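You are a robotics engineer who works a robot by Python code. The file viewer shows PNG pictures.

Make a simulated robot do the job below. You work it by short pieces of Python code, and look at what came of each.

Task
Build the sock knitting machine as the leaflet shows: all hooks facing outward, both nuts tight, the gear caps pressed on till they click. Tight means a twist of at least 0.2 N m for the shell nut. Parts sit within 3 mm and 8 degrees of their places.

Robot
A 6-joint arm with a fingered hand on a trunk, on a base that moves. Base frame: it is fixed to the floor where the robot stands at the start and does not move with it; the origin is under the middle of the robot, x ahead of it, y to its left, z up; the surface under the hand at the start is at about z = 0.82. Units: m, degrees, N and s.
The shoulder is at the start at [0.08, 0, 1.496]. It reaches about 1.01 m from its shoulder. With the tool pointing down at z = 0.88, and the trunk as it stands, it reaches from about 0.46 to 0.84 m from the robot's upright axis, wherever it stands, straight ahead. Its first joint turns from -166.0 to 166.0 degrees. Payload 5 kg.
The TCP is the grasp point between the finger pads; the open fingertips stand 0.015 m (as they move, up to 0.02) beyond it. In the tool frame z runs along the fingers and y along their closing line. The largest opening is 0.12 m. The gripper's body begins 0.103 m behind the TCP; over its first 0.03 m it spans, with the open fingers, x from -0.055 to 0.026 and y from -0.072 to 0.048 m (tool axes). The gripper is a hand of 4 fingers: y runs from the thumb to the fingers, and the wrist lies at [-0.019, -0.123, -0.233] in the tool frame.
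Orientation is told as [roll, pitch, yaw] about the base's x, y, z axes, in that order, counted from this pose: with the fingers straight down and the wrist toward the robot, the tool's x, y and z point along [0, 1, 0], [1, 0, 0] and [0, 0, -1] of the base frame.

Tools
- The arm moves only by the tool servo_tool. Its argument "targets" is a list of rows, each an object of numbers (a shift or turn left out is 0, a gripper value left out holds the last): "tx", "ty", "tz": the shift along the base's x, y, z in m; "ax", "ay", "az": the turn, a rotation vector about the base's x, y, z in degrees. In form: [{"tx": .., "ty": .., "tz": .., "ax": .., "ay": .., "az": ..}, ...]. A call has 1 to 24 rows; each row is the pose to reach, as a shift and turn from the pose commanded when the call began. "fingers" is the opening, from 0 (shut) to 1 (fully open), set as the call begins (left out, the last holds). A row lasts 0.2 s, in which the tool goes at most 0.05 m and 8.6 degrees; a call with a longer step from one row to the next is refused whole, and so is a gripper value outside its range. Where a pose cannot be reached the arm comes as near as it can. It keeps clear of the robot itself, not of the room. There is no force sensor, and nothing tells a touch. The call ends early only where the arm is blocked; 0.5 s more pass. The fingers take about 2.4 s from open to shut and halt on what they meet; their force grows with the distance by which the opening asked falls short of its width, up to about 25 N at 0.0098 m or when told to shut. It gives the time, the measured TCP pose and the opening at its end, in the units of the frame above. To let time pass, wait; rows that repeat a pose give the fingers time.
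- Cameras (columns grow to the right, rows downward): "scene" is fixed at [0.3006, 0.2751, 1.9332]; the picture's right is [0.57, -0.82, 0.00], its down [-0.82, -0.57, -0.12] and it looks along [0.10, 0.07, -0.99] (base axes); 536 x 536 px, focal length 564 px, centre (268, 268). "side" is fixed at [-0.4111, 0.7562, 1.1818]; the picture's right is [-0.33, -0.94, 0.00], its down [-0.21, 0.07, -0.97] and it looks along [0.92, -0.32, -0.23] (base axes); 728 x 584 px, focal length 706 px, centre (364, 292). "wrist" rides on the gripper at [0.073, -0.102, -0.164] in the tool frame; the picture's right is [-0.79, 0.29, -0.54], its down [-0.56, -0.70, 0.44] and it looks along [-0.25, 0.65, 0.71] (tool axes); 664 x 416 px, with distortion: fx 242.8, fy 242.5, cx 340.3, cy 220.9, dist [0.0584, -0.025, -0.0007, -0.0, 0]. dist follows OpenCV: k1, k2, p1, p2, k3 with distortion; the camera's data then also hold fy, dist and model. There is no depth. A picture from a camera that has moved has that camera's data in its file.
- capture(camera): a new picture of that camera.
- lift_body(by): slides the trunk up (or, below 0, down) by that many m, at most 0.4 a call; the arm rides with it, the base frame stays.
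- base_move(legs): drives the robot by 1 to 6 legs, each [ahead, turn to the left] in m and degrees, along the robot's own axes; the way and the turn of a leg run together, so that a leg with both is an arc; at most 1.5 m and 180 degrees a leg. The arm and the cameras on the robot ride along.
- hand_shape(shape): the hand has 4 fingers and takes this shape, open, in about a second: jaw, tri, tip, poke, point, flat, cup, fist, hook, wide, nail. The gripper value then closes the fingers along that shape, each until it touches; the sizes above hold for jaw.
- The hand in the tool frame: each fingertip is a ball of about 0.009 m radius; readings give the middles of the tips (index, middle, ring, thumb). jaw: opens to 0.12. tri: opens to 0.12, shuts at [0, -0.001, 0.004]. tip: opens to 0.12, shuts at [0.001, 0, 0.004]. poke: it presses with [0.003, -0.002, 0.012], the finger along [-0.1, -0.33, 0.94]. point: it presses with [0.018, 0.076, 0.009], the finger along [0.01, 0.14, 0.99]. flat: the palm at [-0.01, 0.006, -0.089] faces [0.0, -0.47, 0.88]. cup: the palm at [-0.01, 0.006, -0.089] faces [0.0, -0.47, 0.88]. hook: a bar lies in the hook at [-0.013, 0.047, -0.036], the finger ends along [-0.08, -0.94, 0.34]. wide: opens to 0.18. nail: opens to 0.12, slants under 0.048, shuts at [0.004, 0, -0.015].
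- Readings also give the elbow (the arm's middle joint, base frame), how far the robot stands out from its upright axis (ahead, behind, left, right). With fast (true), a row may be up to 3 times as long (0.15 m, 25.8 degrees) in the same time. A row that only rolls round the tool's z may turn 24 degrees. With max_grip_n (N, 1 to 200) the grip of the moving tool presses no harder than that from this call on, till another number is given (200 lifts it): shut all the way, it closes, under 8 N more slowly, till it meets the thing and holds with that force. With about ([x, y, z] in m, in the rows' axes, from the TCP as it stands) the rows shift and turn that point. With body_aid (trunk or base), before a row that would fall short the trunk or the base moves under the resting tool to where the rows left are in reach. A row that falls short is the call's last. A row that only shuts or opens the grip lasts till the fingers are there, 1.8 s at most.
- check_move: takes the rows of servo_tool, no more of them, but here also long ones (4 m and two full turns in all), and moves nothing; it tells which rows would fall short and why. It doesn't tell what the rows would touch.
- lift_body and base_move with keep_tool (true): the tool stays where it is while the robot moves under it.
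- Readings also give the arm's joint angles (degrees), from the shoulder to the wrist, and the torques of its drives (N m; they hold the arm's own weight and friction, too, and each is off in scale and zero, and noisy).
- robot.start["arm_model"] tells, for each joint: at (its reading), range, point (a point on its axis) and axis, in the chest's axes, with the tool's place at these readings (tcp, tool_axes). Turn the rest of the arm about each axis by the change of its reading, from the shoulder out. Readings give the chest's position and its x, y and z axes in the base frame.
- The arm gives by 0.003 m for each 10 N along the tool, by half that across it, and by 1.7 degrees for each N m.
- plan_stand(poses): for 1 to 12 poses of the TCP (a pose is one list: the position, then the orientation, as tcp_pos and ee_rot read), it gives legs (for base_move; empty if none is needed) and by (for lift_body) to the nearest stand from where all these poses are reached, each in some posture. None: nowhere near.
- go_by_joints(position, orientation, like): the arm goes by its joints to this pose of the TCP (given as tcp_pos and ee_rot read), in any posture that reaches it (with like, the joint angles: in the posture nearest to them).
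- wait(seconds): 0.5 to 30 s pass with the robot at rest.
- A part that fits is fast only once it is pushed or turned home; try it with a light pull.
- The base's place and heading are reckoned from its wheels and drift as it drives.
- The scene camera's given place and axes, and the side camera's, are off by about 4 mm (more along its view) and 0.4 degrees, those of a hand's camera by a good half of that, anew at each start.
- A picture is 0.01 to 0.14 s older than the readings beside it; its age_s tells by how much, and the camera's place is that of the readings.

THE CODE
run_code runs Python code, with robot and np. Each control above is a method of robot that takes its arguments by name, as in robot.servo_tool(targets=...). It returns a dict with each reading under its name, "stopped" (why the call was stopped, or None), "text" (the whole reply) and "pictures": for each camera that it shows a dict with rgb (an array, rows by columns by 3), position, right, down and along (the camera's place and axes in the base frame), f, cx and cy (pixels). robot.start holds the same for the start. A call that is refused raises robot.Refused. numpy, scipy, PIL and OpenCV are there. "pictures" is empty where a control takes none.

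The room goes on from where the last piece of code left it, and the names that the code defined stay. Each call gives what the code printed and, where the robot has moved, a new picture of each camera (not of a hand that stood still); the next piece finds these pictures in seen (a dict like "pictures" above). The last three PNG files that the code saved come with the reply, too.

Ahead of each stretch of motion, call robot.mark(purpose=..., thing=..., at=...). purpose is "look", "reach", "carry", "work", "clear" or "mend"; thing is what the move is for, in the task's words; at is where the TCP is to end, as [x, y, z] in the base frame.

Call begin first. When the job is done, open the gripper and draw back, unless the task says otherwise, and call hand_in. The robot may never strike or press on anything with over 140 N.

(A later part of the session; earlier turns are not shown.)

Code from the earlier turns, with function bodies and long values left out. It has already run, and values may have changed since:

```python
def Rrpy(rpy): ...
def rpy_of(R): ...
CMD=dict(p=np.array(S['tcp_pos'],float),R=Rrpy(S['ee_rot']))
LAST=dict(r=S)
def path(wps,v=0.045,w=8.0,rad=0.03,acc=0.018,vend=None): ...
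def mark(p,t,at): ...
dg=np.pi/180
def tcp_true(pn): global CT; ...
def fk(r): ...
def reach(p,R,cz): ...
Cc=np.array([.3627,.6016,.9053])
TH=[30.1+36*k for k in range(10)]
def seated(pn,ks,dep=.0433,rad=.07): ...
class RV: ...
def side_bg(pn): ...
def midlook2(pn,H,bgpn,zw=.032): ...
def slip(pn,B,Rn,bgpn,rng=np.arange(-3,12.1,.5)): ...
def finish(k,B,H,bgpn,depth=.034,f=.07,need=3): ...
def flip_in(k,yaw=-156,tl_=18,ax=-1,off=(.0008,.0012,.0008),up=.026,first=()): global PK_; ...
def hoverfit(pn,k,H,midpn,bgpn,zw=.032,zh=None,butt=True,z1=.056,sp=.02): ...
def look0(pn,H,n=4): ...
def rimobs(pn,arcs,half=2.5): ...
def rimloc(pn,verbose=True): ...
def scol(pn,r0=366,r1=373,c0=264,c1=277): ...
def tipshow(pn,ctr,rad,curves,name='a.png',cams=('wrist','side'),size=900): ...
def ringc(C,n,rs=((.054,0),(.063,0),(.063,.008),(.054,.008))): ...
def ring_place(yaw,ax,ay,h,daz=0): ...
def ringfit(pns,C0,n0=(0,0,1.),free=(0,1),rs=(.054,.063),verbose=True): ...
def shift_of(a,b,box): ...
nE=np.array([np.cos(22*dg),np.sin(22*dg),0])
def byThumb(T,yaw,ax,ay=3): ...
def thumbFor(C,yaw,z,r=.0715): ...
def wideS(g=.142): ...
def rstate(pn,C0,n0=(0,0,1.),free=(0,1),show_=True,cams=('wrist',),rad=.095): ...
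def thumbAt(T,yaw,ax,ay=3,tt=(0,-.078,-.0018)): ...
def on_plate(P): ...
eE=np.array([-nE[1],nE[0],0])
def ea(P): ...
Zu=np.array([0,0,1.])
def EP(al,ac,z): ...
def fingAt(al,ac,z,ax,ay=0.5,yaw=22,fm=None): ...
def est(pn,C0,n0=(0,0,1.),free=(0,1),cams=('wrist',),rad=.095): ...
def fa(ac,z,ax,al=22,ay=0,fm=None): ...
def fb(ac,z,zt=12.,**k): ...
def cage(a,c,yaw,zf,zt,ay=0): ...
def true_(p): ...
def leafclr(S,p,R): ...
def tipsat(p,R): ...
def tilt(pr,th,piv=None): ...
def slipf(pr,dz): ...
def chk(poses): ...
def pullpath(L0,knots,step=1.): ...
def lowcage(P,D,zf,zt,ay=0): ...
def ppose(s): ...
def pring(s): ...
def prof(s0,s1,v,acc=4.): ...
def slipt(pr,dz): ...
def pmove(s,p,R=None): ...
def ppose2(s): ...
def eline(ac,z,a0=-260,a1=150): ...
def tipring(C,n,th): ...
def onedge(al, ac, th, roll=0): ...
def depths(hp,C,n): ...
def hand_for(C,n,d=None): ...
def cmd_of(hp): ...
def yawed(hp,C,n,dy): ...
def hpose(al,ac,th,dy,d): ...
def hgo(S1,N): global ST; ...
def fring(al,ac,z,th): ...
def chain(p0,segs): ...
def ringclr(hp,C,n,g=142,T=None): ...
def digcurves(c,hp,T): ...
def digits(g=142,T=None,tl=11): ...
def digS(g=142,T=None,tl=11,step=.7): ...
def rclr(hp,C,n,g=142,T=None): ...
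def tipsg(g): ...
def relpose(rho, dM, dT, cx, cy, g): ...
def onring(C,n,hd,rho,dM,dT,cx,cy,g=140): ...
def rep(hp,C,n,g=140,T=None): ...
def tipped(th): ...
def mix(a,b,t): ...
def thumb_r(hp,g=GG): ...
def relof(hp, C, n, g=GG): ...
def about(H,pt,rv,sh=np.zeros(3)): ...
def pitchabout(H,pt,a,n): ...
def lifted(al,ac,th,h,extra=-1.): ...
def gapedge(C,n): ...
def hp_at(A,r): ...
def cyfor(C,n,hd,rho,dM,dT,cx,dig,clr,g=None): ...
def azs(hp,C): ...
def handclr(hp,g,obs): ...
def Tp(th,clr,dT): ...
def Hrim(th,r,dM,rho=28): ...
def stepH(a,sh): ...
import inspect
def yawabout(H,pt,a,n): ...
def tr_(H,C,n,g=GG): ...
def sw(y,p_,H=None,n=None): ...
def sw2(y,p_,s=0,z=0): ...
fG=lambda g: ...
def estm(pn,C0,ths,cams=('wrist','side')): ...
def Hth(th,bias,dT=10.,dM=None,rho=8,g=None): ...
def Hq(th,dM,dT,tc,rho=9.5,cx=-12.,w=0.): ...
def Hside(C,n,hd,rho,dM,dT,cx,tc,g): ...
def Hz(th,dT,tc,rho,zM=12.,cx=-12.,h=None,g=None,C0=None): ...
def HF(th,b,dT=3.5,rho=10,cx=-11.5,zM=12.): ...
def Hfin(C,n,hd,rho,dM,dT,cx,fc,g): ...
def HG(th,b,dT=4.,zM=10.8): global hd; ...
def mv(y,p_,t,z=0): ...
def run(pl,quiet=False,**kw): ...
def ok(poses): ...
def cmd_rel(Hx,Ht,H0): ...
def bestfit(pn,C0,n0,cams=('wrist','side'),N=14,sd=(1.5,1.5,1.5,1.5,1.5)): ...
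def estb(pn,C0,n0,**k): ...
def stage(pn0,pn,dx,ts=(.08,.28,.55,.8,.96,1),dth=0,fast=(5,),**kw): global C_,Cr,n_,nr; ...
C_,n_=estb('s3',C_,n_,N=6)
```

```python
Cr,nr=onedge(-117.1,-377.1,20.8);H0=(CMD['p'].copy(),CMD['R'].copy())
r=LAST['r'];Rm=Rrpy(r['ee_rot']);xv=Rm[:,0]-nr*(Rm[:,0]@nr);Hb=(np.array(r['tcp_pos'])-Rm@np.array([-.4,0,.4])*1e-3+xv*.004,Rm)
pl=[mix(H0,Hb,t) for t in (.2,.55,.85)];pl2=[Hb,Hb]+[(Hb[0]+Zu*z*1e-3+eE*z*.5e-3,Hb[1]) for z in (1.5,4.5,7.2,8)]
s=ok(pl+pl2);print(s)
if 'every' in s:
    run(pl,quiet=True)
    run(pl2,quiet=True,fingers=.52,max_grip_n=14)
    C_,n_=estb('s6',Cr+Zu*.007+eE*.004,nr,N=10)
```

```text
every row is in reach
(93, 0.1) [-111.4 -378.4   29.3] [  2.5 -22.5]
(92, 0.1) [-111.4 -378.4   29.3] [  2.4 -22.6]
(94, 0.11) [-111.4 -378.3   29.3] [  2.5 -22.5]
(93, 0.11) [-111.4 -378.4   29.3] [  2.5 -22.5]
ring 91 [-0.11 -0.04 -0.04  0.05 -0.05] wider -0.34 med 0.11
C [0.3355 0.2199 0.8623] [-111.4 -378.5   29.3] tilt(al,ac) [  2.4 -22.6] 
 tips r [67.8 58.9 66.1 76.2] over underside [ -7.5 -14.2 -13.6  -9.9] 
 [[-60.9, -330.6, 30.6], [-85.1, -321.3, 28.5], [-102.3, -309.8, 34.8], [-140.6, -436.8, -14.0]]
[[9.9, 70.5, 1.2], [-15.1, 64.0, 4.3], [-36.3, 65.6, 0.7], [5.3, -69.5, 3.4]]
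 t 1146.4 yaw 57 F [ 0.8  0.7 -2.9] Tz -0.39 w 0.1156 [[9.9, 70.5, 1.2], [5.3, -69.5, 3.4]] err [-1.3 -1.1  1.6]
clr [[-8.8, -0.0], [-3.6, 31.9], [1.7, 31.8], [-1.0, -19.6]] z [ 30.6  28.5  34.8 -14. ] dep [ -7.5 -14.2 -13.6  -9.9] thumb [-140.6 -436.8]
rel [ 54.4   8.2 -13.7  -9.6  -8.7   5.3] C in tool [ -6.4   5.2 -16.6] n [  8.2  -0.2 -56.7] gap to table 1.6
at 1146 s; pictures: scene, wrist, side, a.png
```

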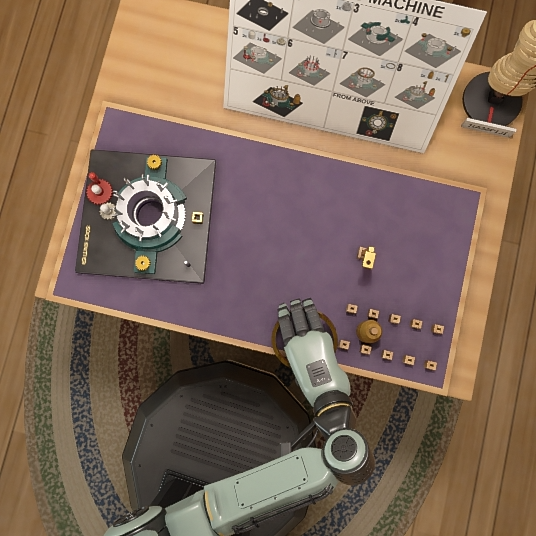

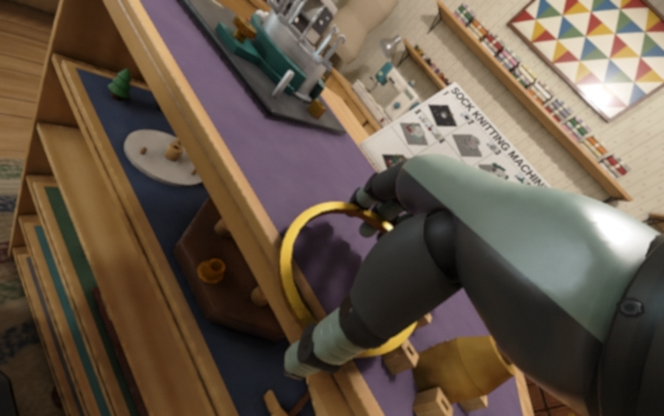

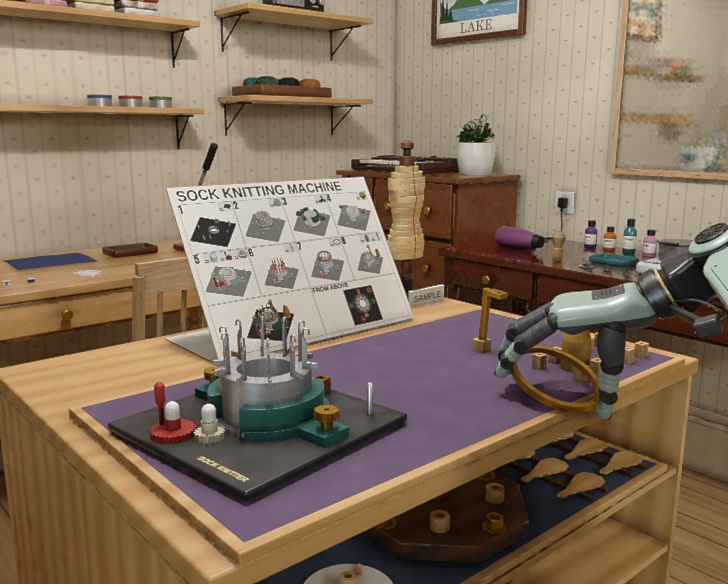

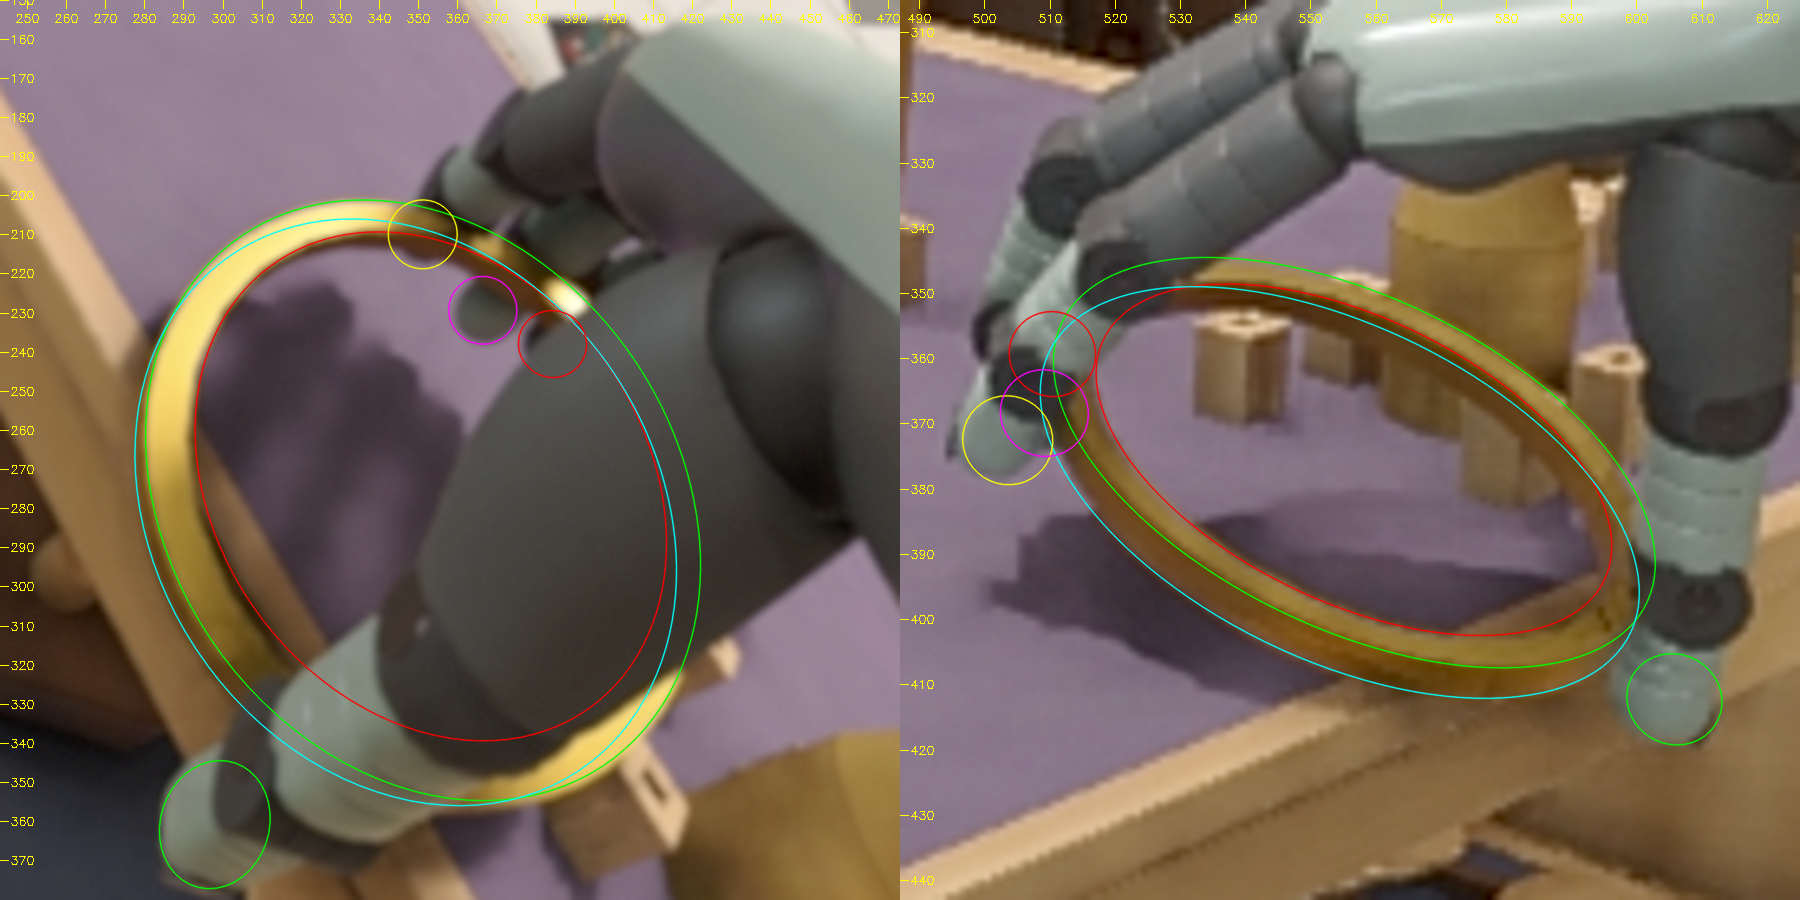

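```python
Cr,nr=C_.copy(),n_.copy();H0=(CMD['p'].copy(),CMD['R'].copy())
run([(H0[0]+Zu*z*1e-3,H0[1]) for z in (1.2,3.2,4)],quiet=True)
LAST['r']=robot.wait(seconds=2)
C_,n_=estb('s7',Cr+Zu*.004,nr,N=8)
```

```text
(94, 0.17) [-112.4 -378.3   33.9] [  6.6 -23.2]
(93, 0.17) [-112.6 -378.4   33.8] [  6.6 -23.2]
(85, 0.15) [-112.2 -378.2   33.7] [  6.1 -23.7]
(93, 0.18) [-112.4 -378.4   33.8] [  6.6 -23.2]
ring 96 [-0.03 -0.06  0.   -0.04 -0.07] wider -0.37 med 0.19
C [0.3361 0.219  0.8669] [-112.5 -378.4   33.9] tilt(al,ac) [  6.6 -23.2] 
 tips r [67.2 58.7 63.7 77.3] over underside [ -4.5 -13.4 -11.5  -9.2] 
 [[-61.9, -332.4, 34.2], [-86.5, -321.6, 32.3], [-102.5, -312.9, 40.4], [-143.3, -438.2, -7.8]]
[[10.1, 69.2, 2.2], [-16.1, 63.7, 5.5], [-35.0, 64.3, -0.6], [3.6, -70.6, 1.8]]
 t 1149.1 yaw 57 F [ 0.8  1.1 -2.1] Tz -0.44 w 0.1157 [[10.1, 69.2, 2.2], [3.6, -70.6, 1.8]] err [-1.   0.1  1.6]
clr [[-8.7, -0.0], [-4.5, 35.7], [-1.5, 32.4], [0.6, -20.0]] z [34.2 32.3 40.4 -7.8] dep [ -4.5 -13.4 -11.5  -9.2] thumb [-143.3 -438.2]
rel [ 53.5  12.3 -11.5 -10.3 -10.6   5.3] C in tool [ -7.4   5.7 -16.1] n [ 12.2   1.5 -56. ] gap to table 2.2
at 1149 s; pictures: scene, wrist, side, a.png
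```

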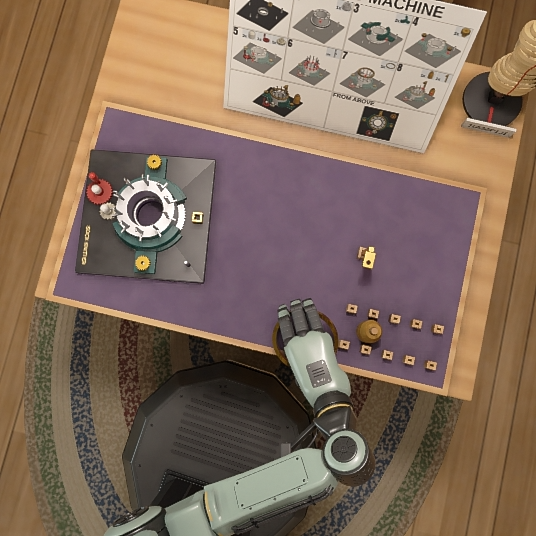

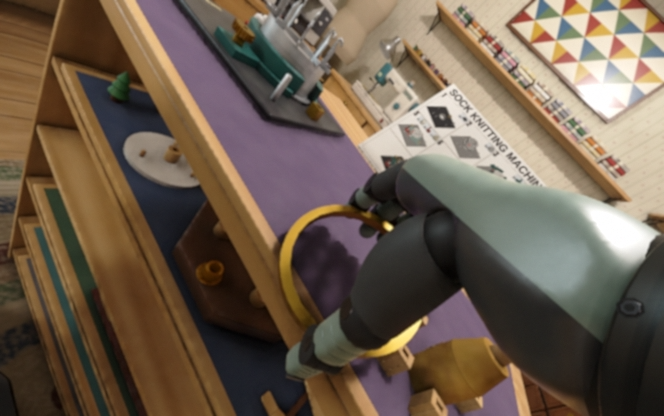

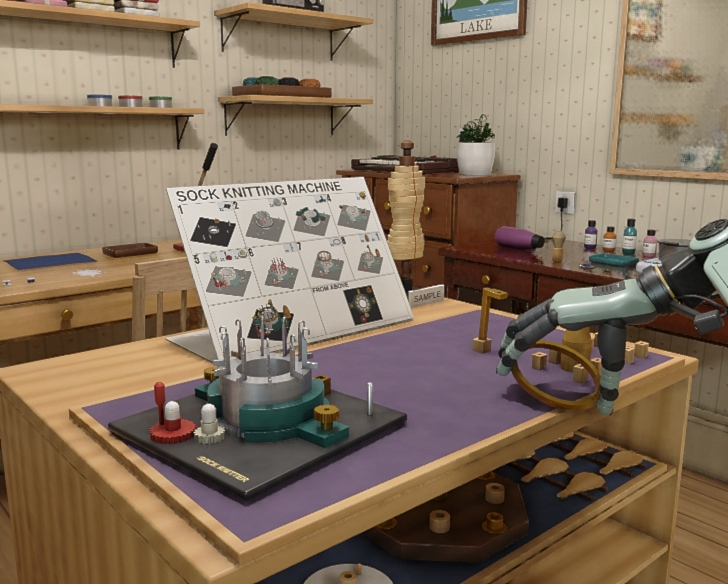

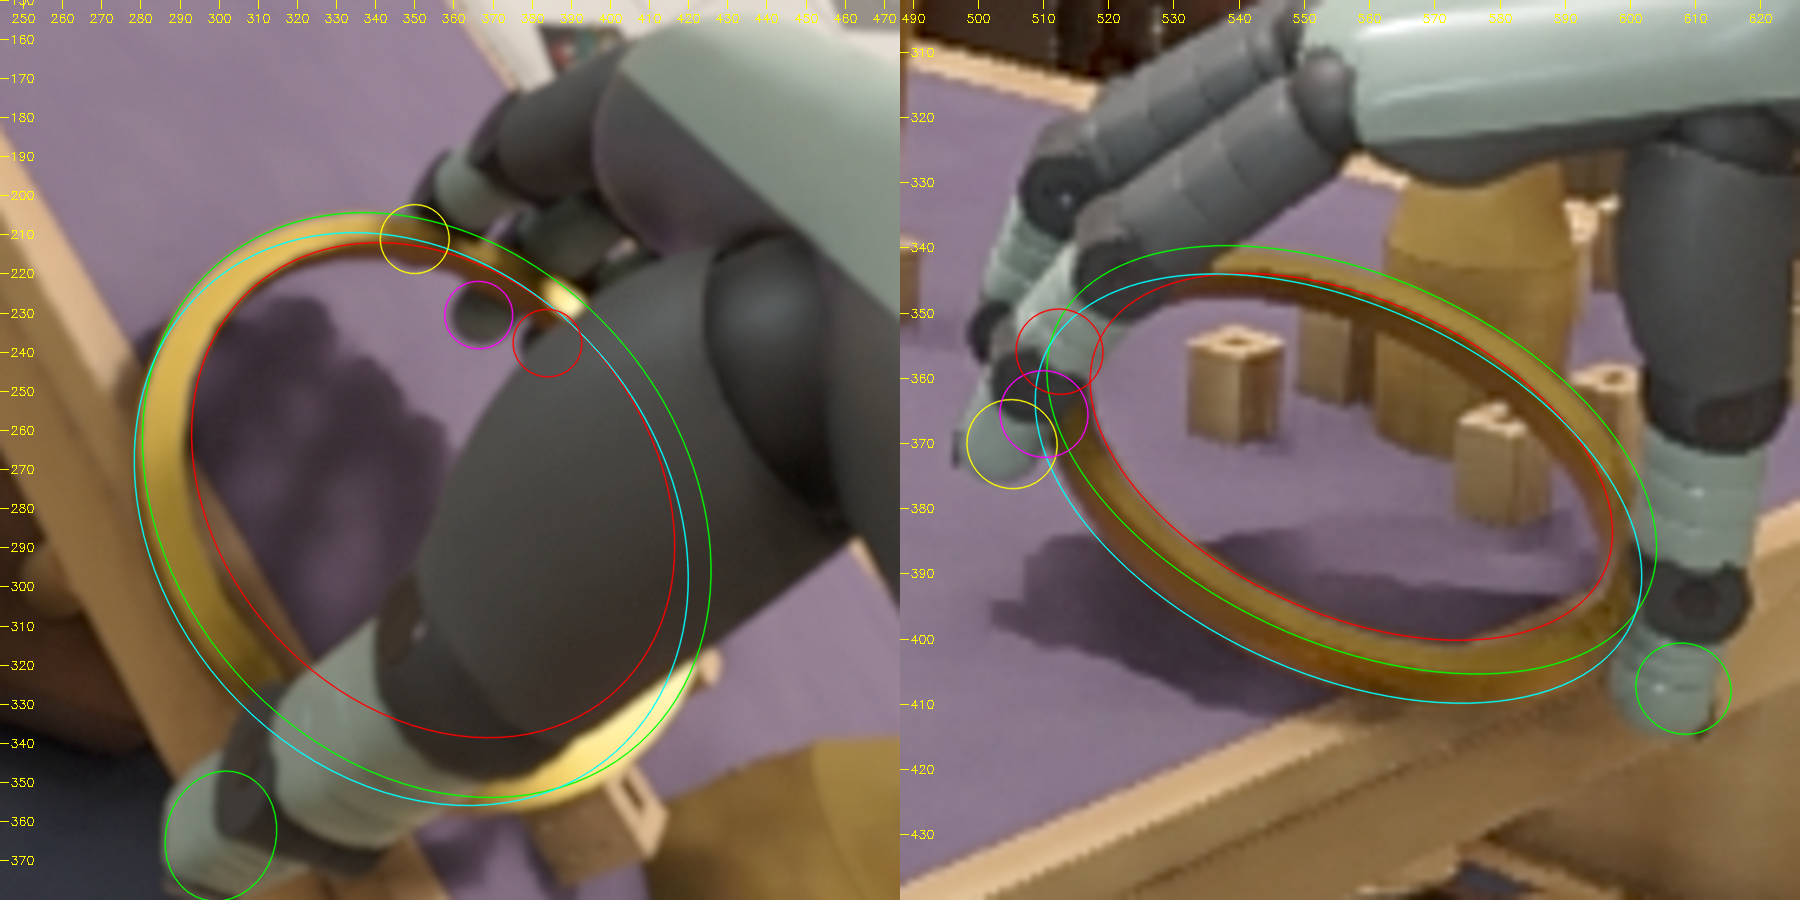

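```python
Cr,nr=C_.copy(),n_.copy();H0=(CMD['p'].copy(),CMD['R'].copy())
run([(H0[0]+Zu*z*1e-3,H0[1]) for z in (1.5,4,5)],quiet=True)
LAST['r']=robot.wait(seconds=1.5)
C_,n_=estb('s8',Cr+Zu*.005,nr,N=8)
```

```text
(101, 0.09) [-112.3 -379.9   39.2] [  6.6 -24.1]
(101, 0.09) [-112.3 -380.    39.2] [  6.5 -24.1]
(100, 0.09) [-112.2 -379.9   39.2] [  6.6 -24.1]
(100, 0.09) [-112.2 -379.9   39.2] [  6.5 -24.1]
ring 100 [-0.01 -0.02 -0.01 -0.    0.  ] wider -0.35 med 0.09
C [0.3345 0.2186 0.8722] [-112.3 -379.9   39.2] tilt(al,ac) [  6.6 -24.1] 
 tips r [67.9 59.3 64.3 73.9] over underside [ -4.8 -13.9 -12.   -8.3] 
 [[-61.4, -333.3, 40.3], [-86.0, -322.4, 38.4], [-101.9, -313.8, 46.5], [-141.3, -436.7, -1.7]]
[[10.1, 69.2, 2.2], [-16.1, 63.7, 5.5], [-35.0, 64.3, -0.6], [3.5, -67.9, 2.6]]
 t 1151.5 yaw 57 F [ 0.3  1.7 -1.2] Tz -0.22 w 0.1154 [[10.1, 69.2, 2.2], [3.5, -67.9, 2.6]] err [-0.3 -0.8  0.2]
clr [[-8.7, -0.0], [-3.5, 35.6], [-0.5, 33.5], [-2.7, -14.4]] z [40.3 38.4 46.5 -1.7] dep [ -4.8 -13.9 -12.   -8.3] thumb [-141.3 -436.7]
rel [ 53.6  12.7 -11.9  -8.7 -10.6   4.6] C in tool [ -7.3   4.8 -15.6] n [ 12.6   0.7 -55.9] gap to table 7.6
at 1152 s; pictures: scene, wrist, side, a.png
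```

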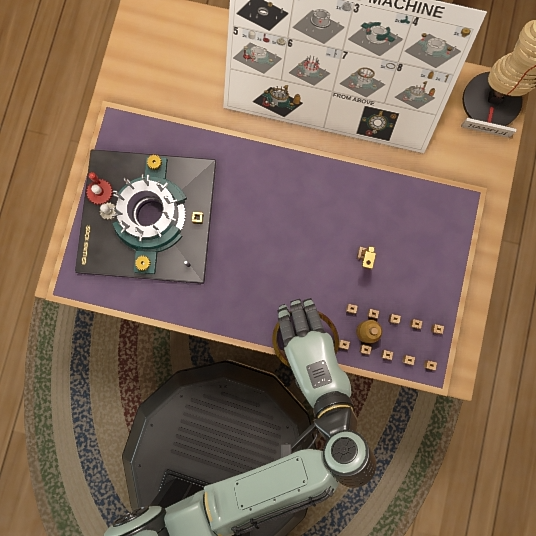

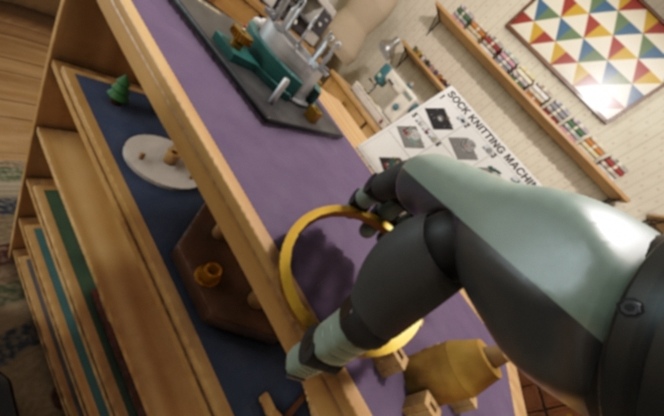

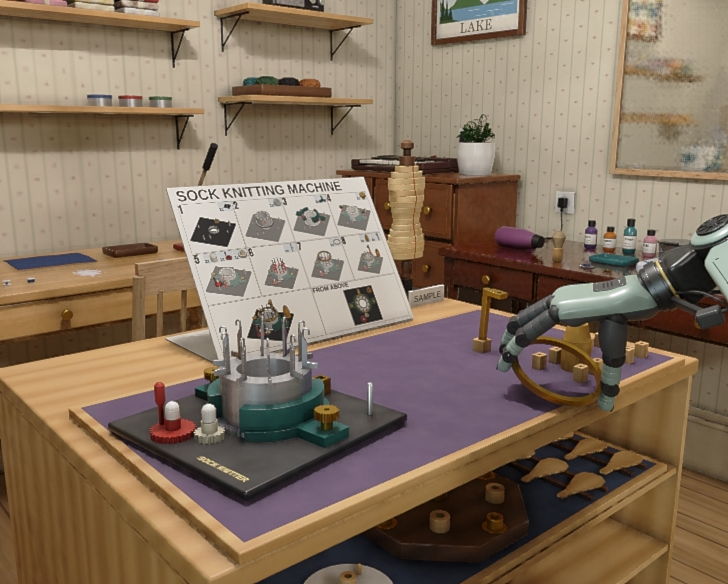

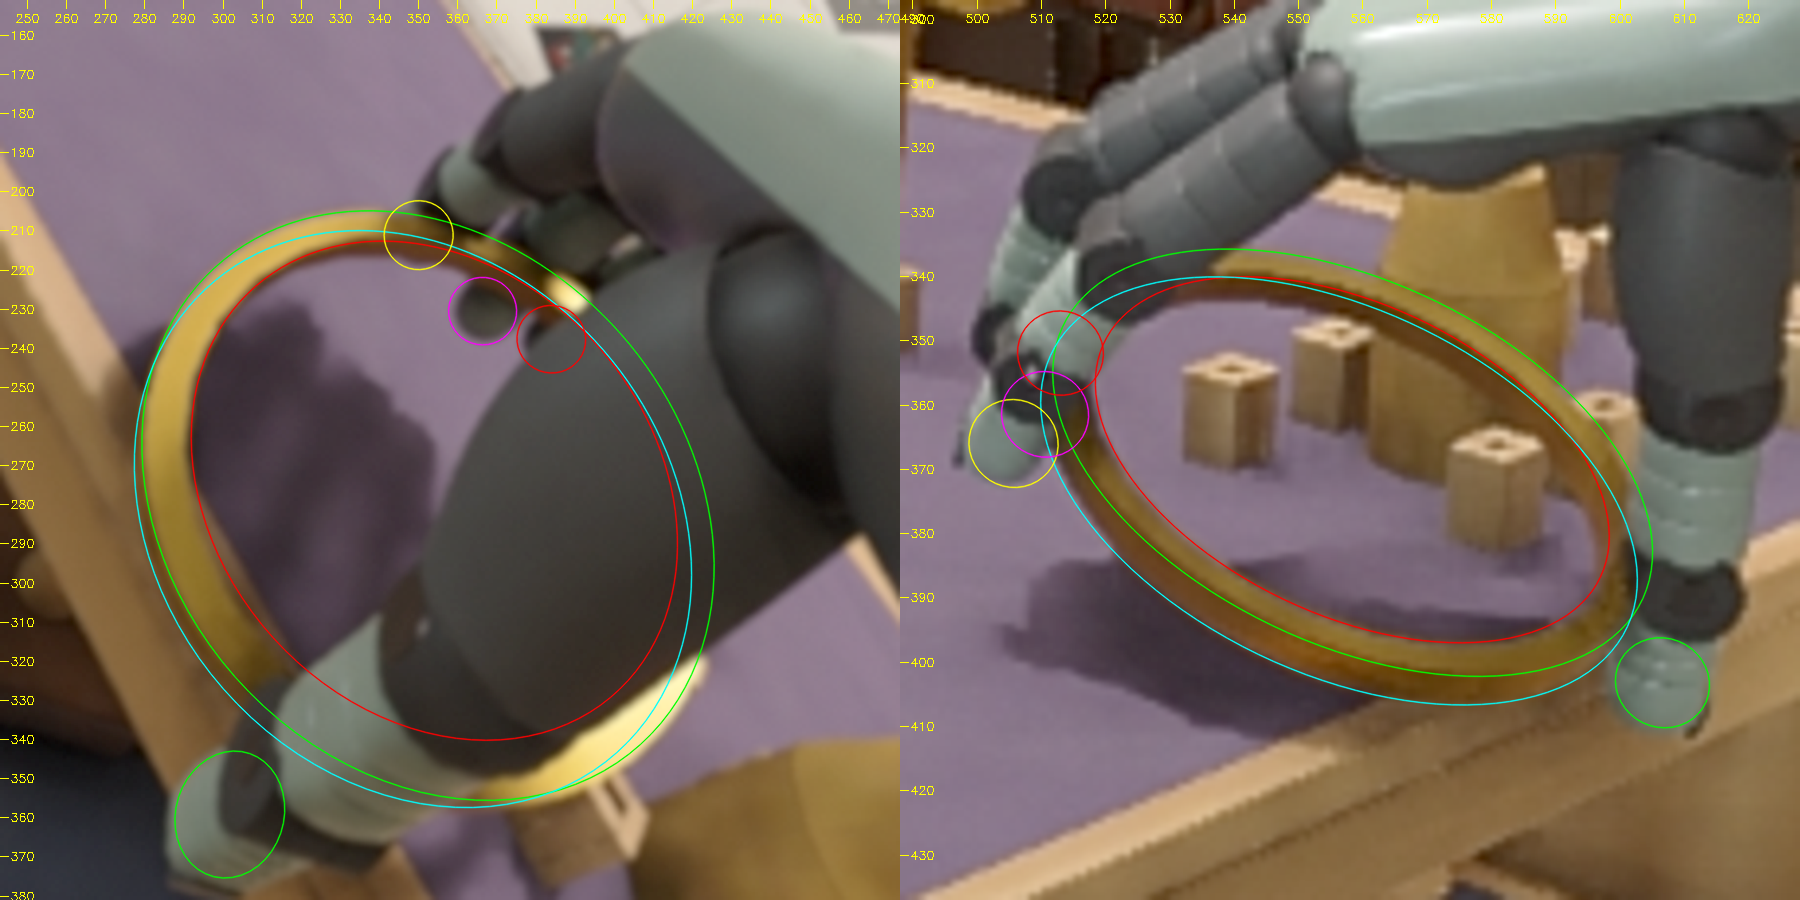

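```python
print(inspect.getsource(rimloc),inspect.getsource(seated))
def setrel(pn,C,n):
    global CR_,NR_
    Ht=tcp_true(pn);CR_=(C-Ht[0])@Ht[1];NR_=n@Ht[1]
setrel('s8',C_,n_)
def Hring(C,hd,n=Zu):
    # hand pose (true) that puts the held ring's top centre at C with normal n; hd: heading of tool y
    y=np.array([0,1.,0]);y=y-NR_*(y@NR_);y/=np.linalg.norm(y);A=np.c_[y,np.cross(NR_,y),NR_]
    Y=np.array([np.cos(hd*dg),np.sin(hd*dg),0]);Y=Y-n*(Y@n);Y/=np.linalg.norm(Y);R=np.c_[Y,np.cross(n,Y),n]@A.T
    return np.array(C)-R@CR_,R
Tn=np.array(LAST['r']['fingertips']);H=Hring(np.r_[Cc[:2],.9116],61);P=H[0]+Tn@H[1].T-np.r_[Cc[:2],.9036]
print('angles',np.round(np.degrees(np.arctan2(P[:,1],P[:,0]))%360,1),'r',np.round(np.hypot(P[:,0],P[:,1])*1e3,1),'z',np.round(P[:,2]*1e3,1),np.round(rpy_of(H[1]),1),np.round(TH,1),ea(Cc))
W1=Hring(EP(-60,-325,62),58,(nr*.35+Zu*.65)/np.linalg.norm(nr*.35+Zu*.65));W2=Hring(EP(90,-275,150),61);W3=Hring(np.r_[Cc[:2],.993],61)
for W in (W1,W2,W3,Hring(np.r_[Cc[:2],.93],61)): print(np.round(W[0],3),ok([cmd_of(W)]),reach(*cmd_of(W),1.431)[0])
pl=path([cmd_of(W1),cmd_of(W2),cmd_of(W3)],v=.03,w=4,rad=.06,acc=.007);print(len(pl),ok(pl))
for p,R in pl: print(ea(true_(p)+R@CR_),ea(true_(p)+R@Tn[3]))
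```

```text
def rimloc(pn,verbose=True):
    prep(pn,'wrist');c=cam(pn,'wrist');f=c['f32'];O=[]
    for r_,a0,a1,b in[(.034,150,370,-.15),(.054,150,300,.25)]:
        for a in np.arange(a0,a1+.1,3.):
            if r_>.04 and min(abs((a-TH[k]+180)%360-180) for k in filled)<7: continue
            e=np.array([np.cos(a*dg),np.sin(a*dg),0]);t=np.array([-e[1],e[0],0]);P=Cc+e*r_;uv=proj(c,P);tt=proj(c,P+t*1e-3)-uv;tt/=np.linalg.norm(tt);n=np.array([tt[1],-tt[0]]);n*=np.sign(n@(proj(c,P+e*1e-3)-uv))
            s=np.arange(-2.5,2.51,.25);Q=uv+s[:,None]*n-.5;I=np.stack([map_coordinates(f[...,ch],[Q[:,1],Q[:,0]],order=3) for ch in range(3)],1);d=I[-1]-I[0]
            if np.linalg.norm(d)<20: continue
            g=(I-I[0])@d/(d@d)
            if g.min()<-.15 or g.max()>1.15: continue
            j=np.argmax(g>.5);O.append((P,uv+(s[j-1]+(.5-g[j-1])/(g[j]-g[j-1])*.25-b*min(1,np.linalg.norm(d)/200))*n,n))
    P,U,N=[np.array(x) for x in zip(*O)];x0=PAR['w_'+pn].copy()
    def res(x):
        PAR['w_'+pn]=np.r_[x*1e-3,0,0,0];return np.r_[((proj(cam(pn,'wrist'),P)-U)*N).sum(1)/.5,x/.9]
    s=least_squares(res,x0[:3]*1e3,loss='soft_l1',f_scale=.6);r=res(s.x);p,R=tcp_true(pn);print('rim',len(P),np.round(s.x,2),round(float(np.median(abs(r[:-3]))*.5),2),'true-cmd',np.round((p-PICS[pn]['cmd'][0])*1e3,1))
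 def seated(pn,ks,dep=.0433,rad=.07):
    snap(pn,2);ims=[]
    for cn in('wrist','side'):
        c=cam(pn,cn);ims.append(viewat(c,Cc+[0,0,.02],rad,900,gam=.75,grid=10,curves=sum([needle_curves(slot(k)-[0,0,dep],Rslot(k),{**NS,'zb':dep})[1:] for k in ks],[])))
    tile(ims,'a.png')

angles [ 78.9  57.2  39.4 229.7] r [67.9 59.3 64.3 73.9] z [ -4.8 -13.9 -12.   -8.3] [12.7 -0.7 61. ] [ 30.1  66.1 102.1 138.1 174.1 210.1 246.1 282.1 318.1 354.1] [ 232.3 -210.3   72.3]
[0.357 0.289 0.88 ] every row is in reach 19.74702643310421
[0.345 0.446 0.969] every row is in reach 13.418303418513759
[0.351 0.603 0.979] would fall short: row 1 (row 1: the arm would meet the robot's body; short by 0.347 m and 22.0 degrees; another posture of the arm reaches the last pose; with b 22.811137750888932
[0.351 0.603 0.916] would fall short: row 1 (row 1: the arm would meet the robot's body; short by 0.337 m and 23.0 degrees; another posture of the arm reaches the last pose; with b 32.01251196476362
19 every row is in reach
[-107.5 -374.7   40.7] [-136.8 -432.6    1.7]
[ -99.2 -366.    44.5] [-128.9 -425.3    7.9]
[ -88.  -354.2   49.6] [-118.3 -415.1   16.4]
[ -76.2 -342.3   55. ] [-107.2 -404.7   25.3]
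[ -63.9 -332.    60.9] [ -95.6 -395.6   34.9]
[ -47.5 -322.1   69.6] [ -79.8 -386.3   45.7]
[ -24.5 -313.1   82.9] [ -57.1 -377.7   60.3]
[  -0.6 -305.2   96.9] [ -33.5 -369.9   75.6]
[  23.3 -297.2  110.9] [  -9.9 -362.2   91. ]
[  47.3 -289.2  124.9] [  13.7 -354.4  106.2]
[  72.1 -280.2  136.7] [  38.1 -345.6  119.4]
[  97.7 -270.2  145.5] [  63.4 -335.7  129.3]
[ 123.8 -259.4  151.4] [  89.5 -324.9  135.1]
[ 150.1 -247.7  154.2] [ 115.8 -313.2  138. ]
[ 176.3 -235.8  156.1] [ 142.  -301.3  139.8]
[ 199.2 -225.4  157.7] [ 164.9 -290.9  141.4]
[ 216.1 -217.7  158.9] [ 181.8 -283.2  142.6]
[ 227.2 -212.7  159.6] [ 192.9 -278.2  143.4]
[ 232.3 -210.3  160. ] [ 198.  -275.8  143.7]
at 1152 s; pictures: scene, wrist, side
```

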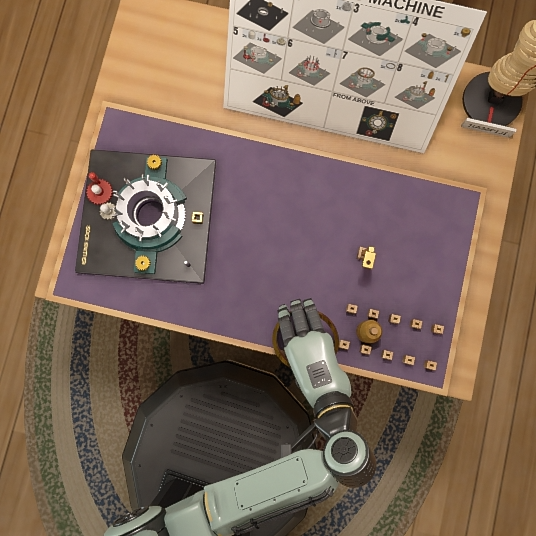

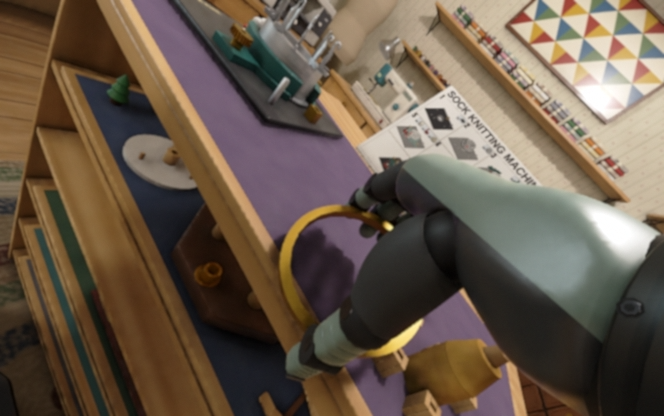

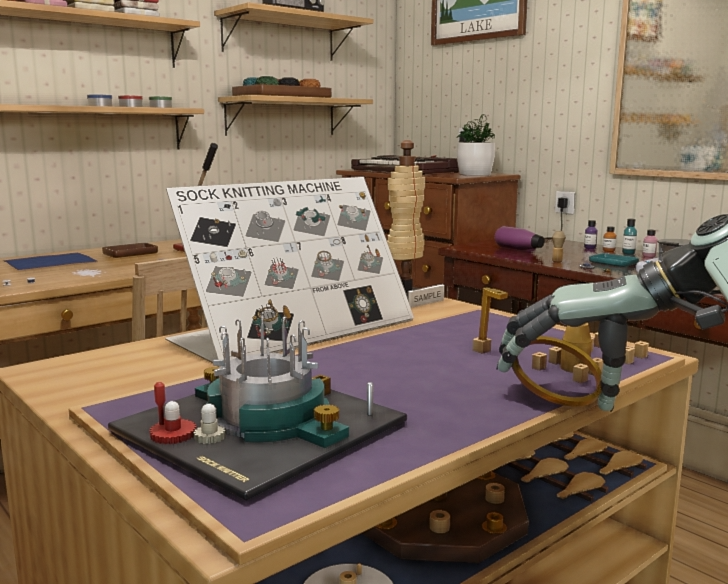

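```python
H0=(CMD['p'].copy(),CMD['R'].copy());W0=(H0[0]+Zu*.016+nE*.004,H0[1]);W1=Hring(EP(-20,-305,66),59.5)
pl=path([W0,cmd_of(W1)],v=.025,w=3.5,rad=.02,acc=.006);s=ok(pl);print(len(pl),s)
for p,R in pl[:5]: print(ea(true_(p)+R@Tn[3]))
if 'every' in s:
    mark('carry','brass ring',cmd_of(Hring(np.r_[Cc[:2],.93],59.5))[0])
    run(pl,quiet=True)
    C_,n_=estb('t0',EP(-20,-305,66),Zu,N=8)
```

```text
11 every row is in reach
[-141.3 -434.8    6. ]
[-137.4 -430.3   15.3]
[-126.7 -423.4   19.9]
[-115.5 -416.    24.3]
[-104.3 -408.5   28.8]
(23, 0.16) [-150.  -284.1  -43.9] [30.4 44.3]
(11, 0.37) [-108.1 -275.6   45.5] [53.1 21.5]
(10, 0.2) [  12.1 -261.7  -21.7] [53.1 15.8]
(8, 0.41) [   2.9 -284.6   40.5] [53.1 21.5]
ring 21 [-0.53  1.08  0.64 -1.85 -3.56] wider -0.15 med 0.11
C [0.437  0.2205 0.7897] [-148.8 -284.2  -43.3] tilt(al,ac) [31.5 43.4] 
 tips r [144.  124.  102.  152.1] over underside [146.6 144.5 148.2  38.5] 
 [[28.4, -272.5, 48.4], [10.9, -261.5, 46.0], [-5.1, -244.6, 45.3], [-48.2, -359.4, 47.7]]
[[7.2, 57.8, 6.6], [-13.4, 55.8, 4.4], [-36.0, 59.4, 0.2], [0.1, -57.8, 3.9]]
 t 1154.2 yaw 60 F [-0.5 -0.  -0.7] Tz 0.06 w 0.0997 [[7.2, 57.8, 6.6], [0.1, -57.8, 3.9]] err [-1.7  0.1  0.4]
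clr [[152.4, -59.6], [141.4, -65.8], [137.4, -74.3], [84.8, -18.8]] z [48.4 46.  45.3 47.7] dep [146.6 144.5 148.2  38.5] thumb [ -48.2 -359.4]
rel [  63.     7.9  155.1   30.3 -132.    58.4] C in tool [-142.3  -61.1   65.3] n [  2.7  53.9 -19.3] gap to table -105.0
at 1154 s; pictures: scene, wrist, side, a.png
```

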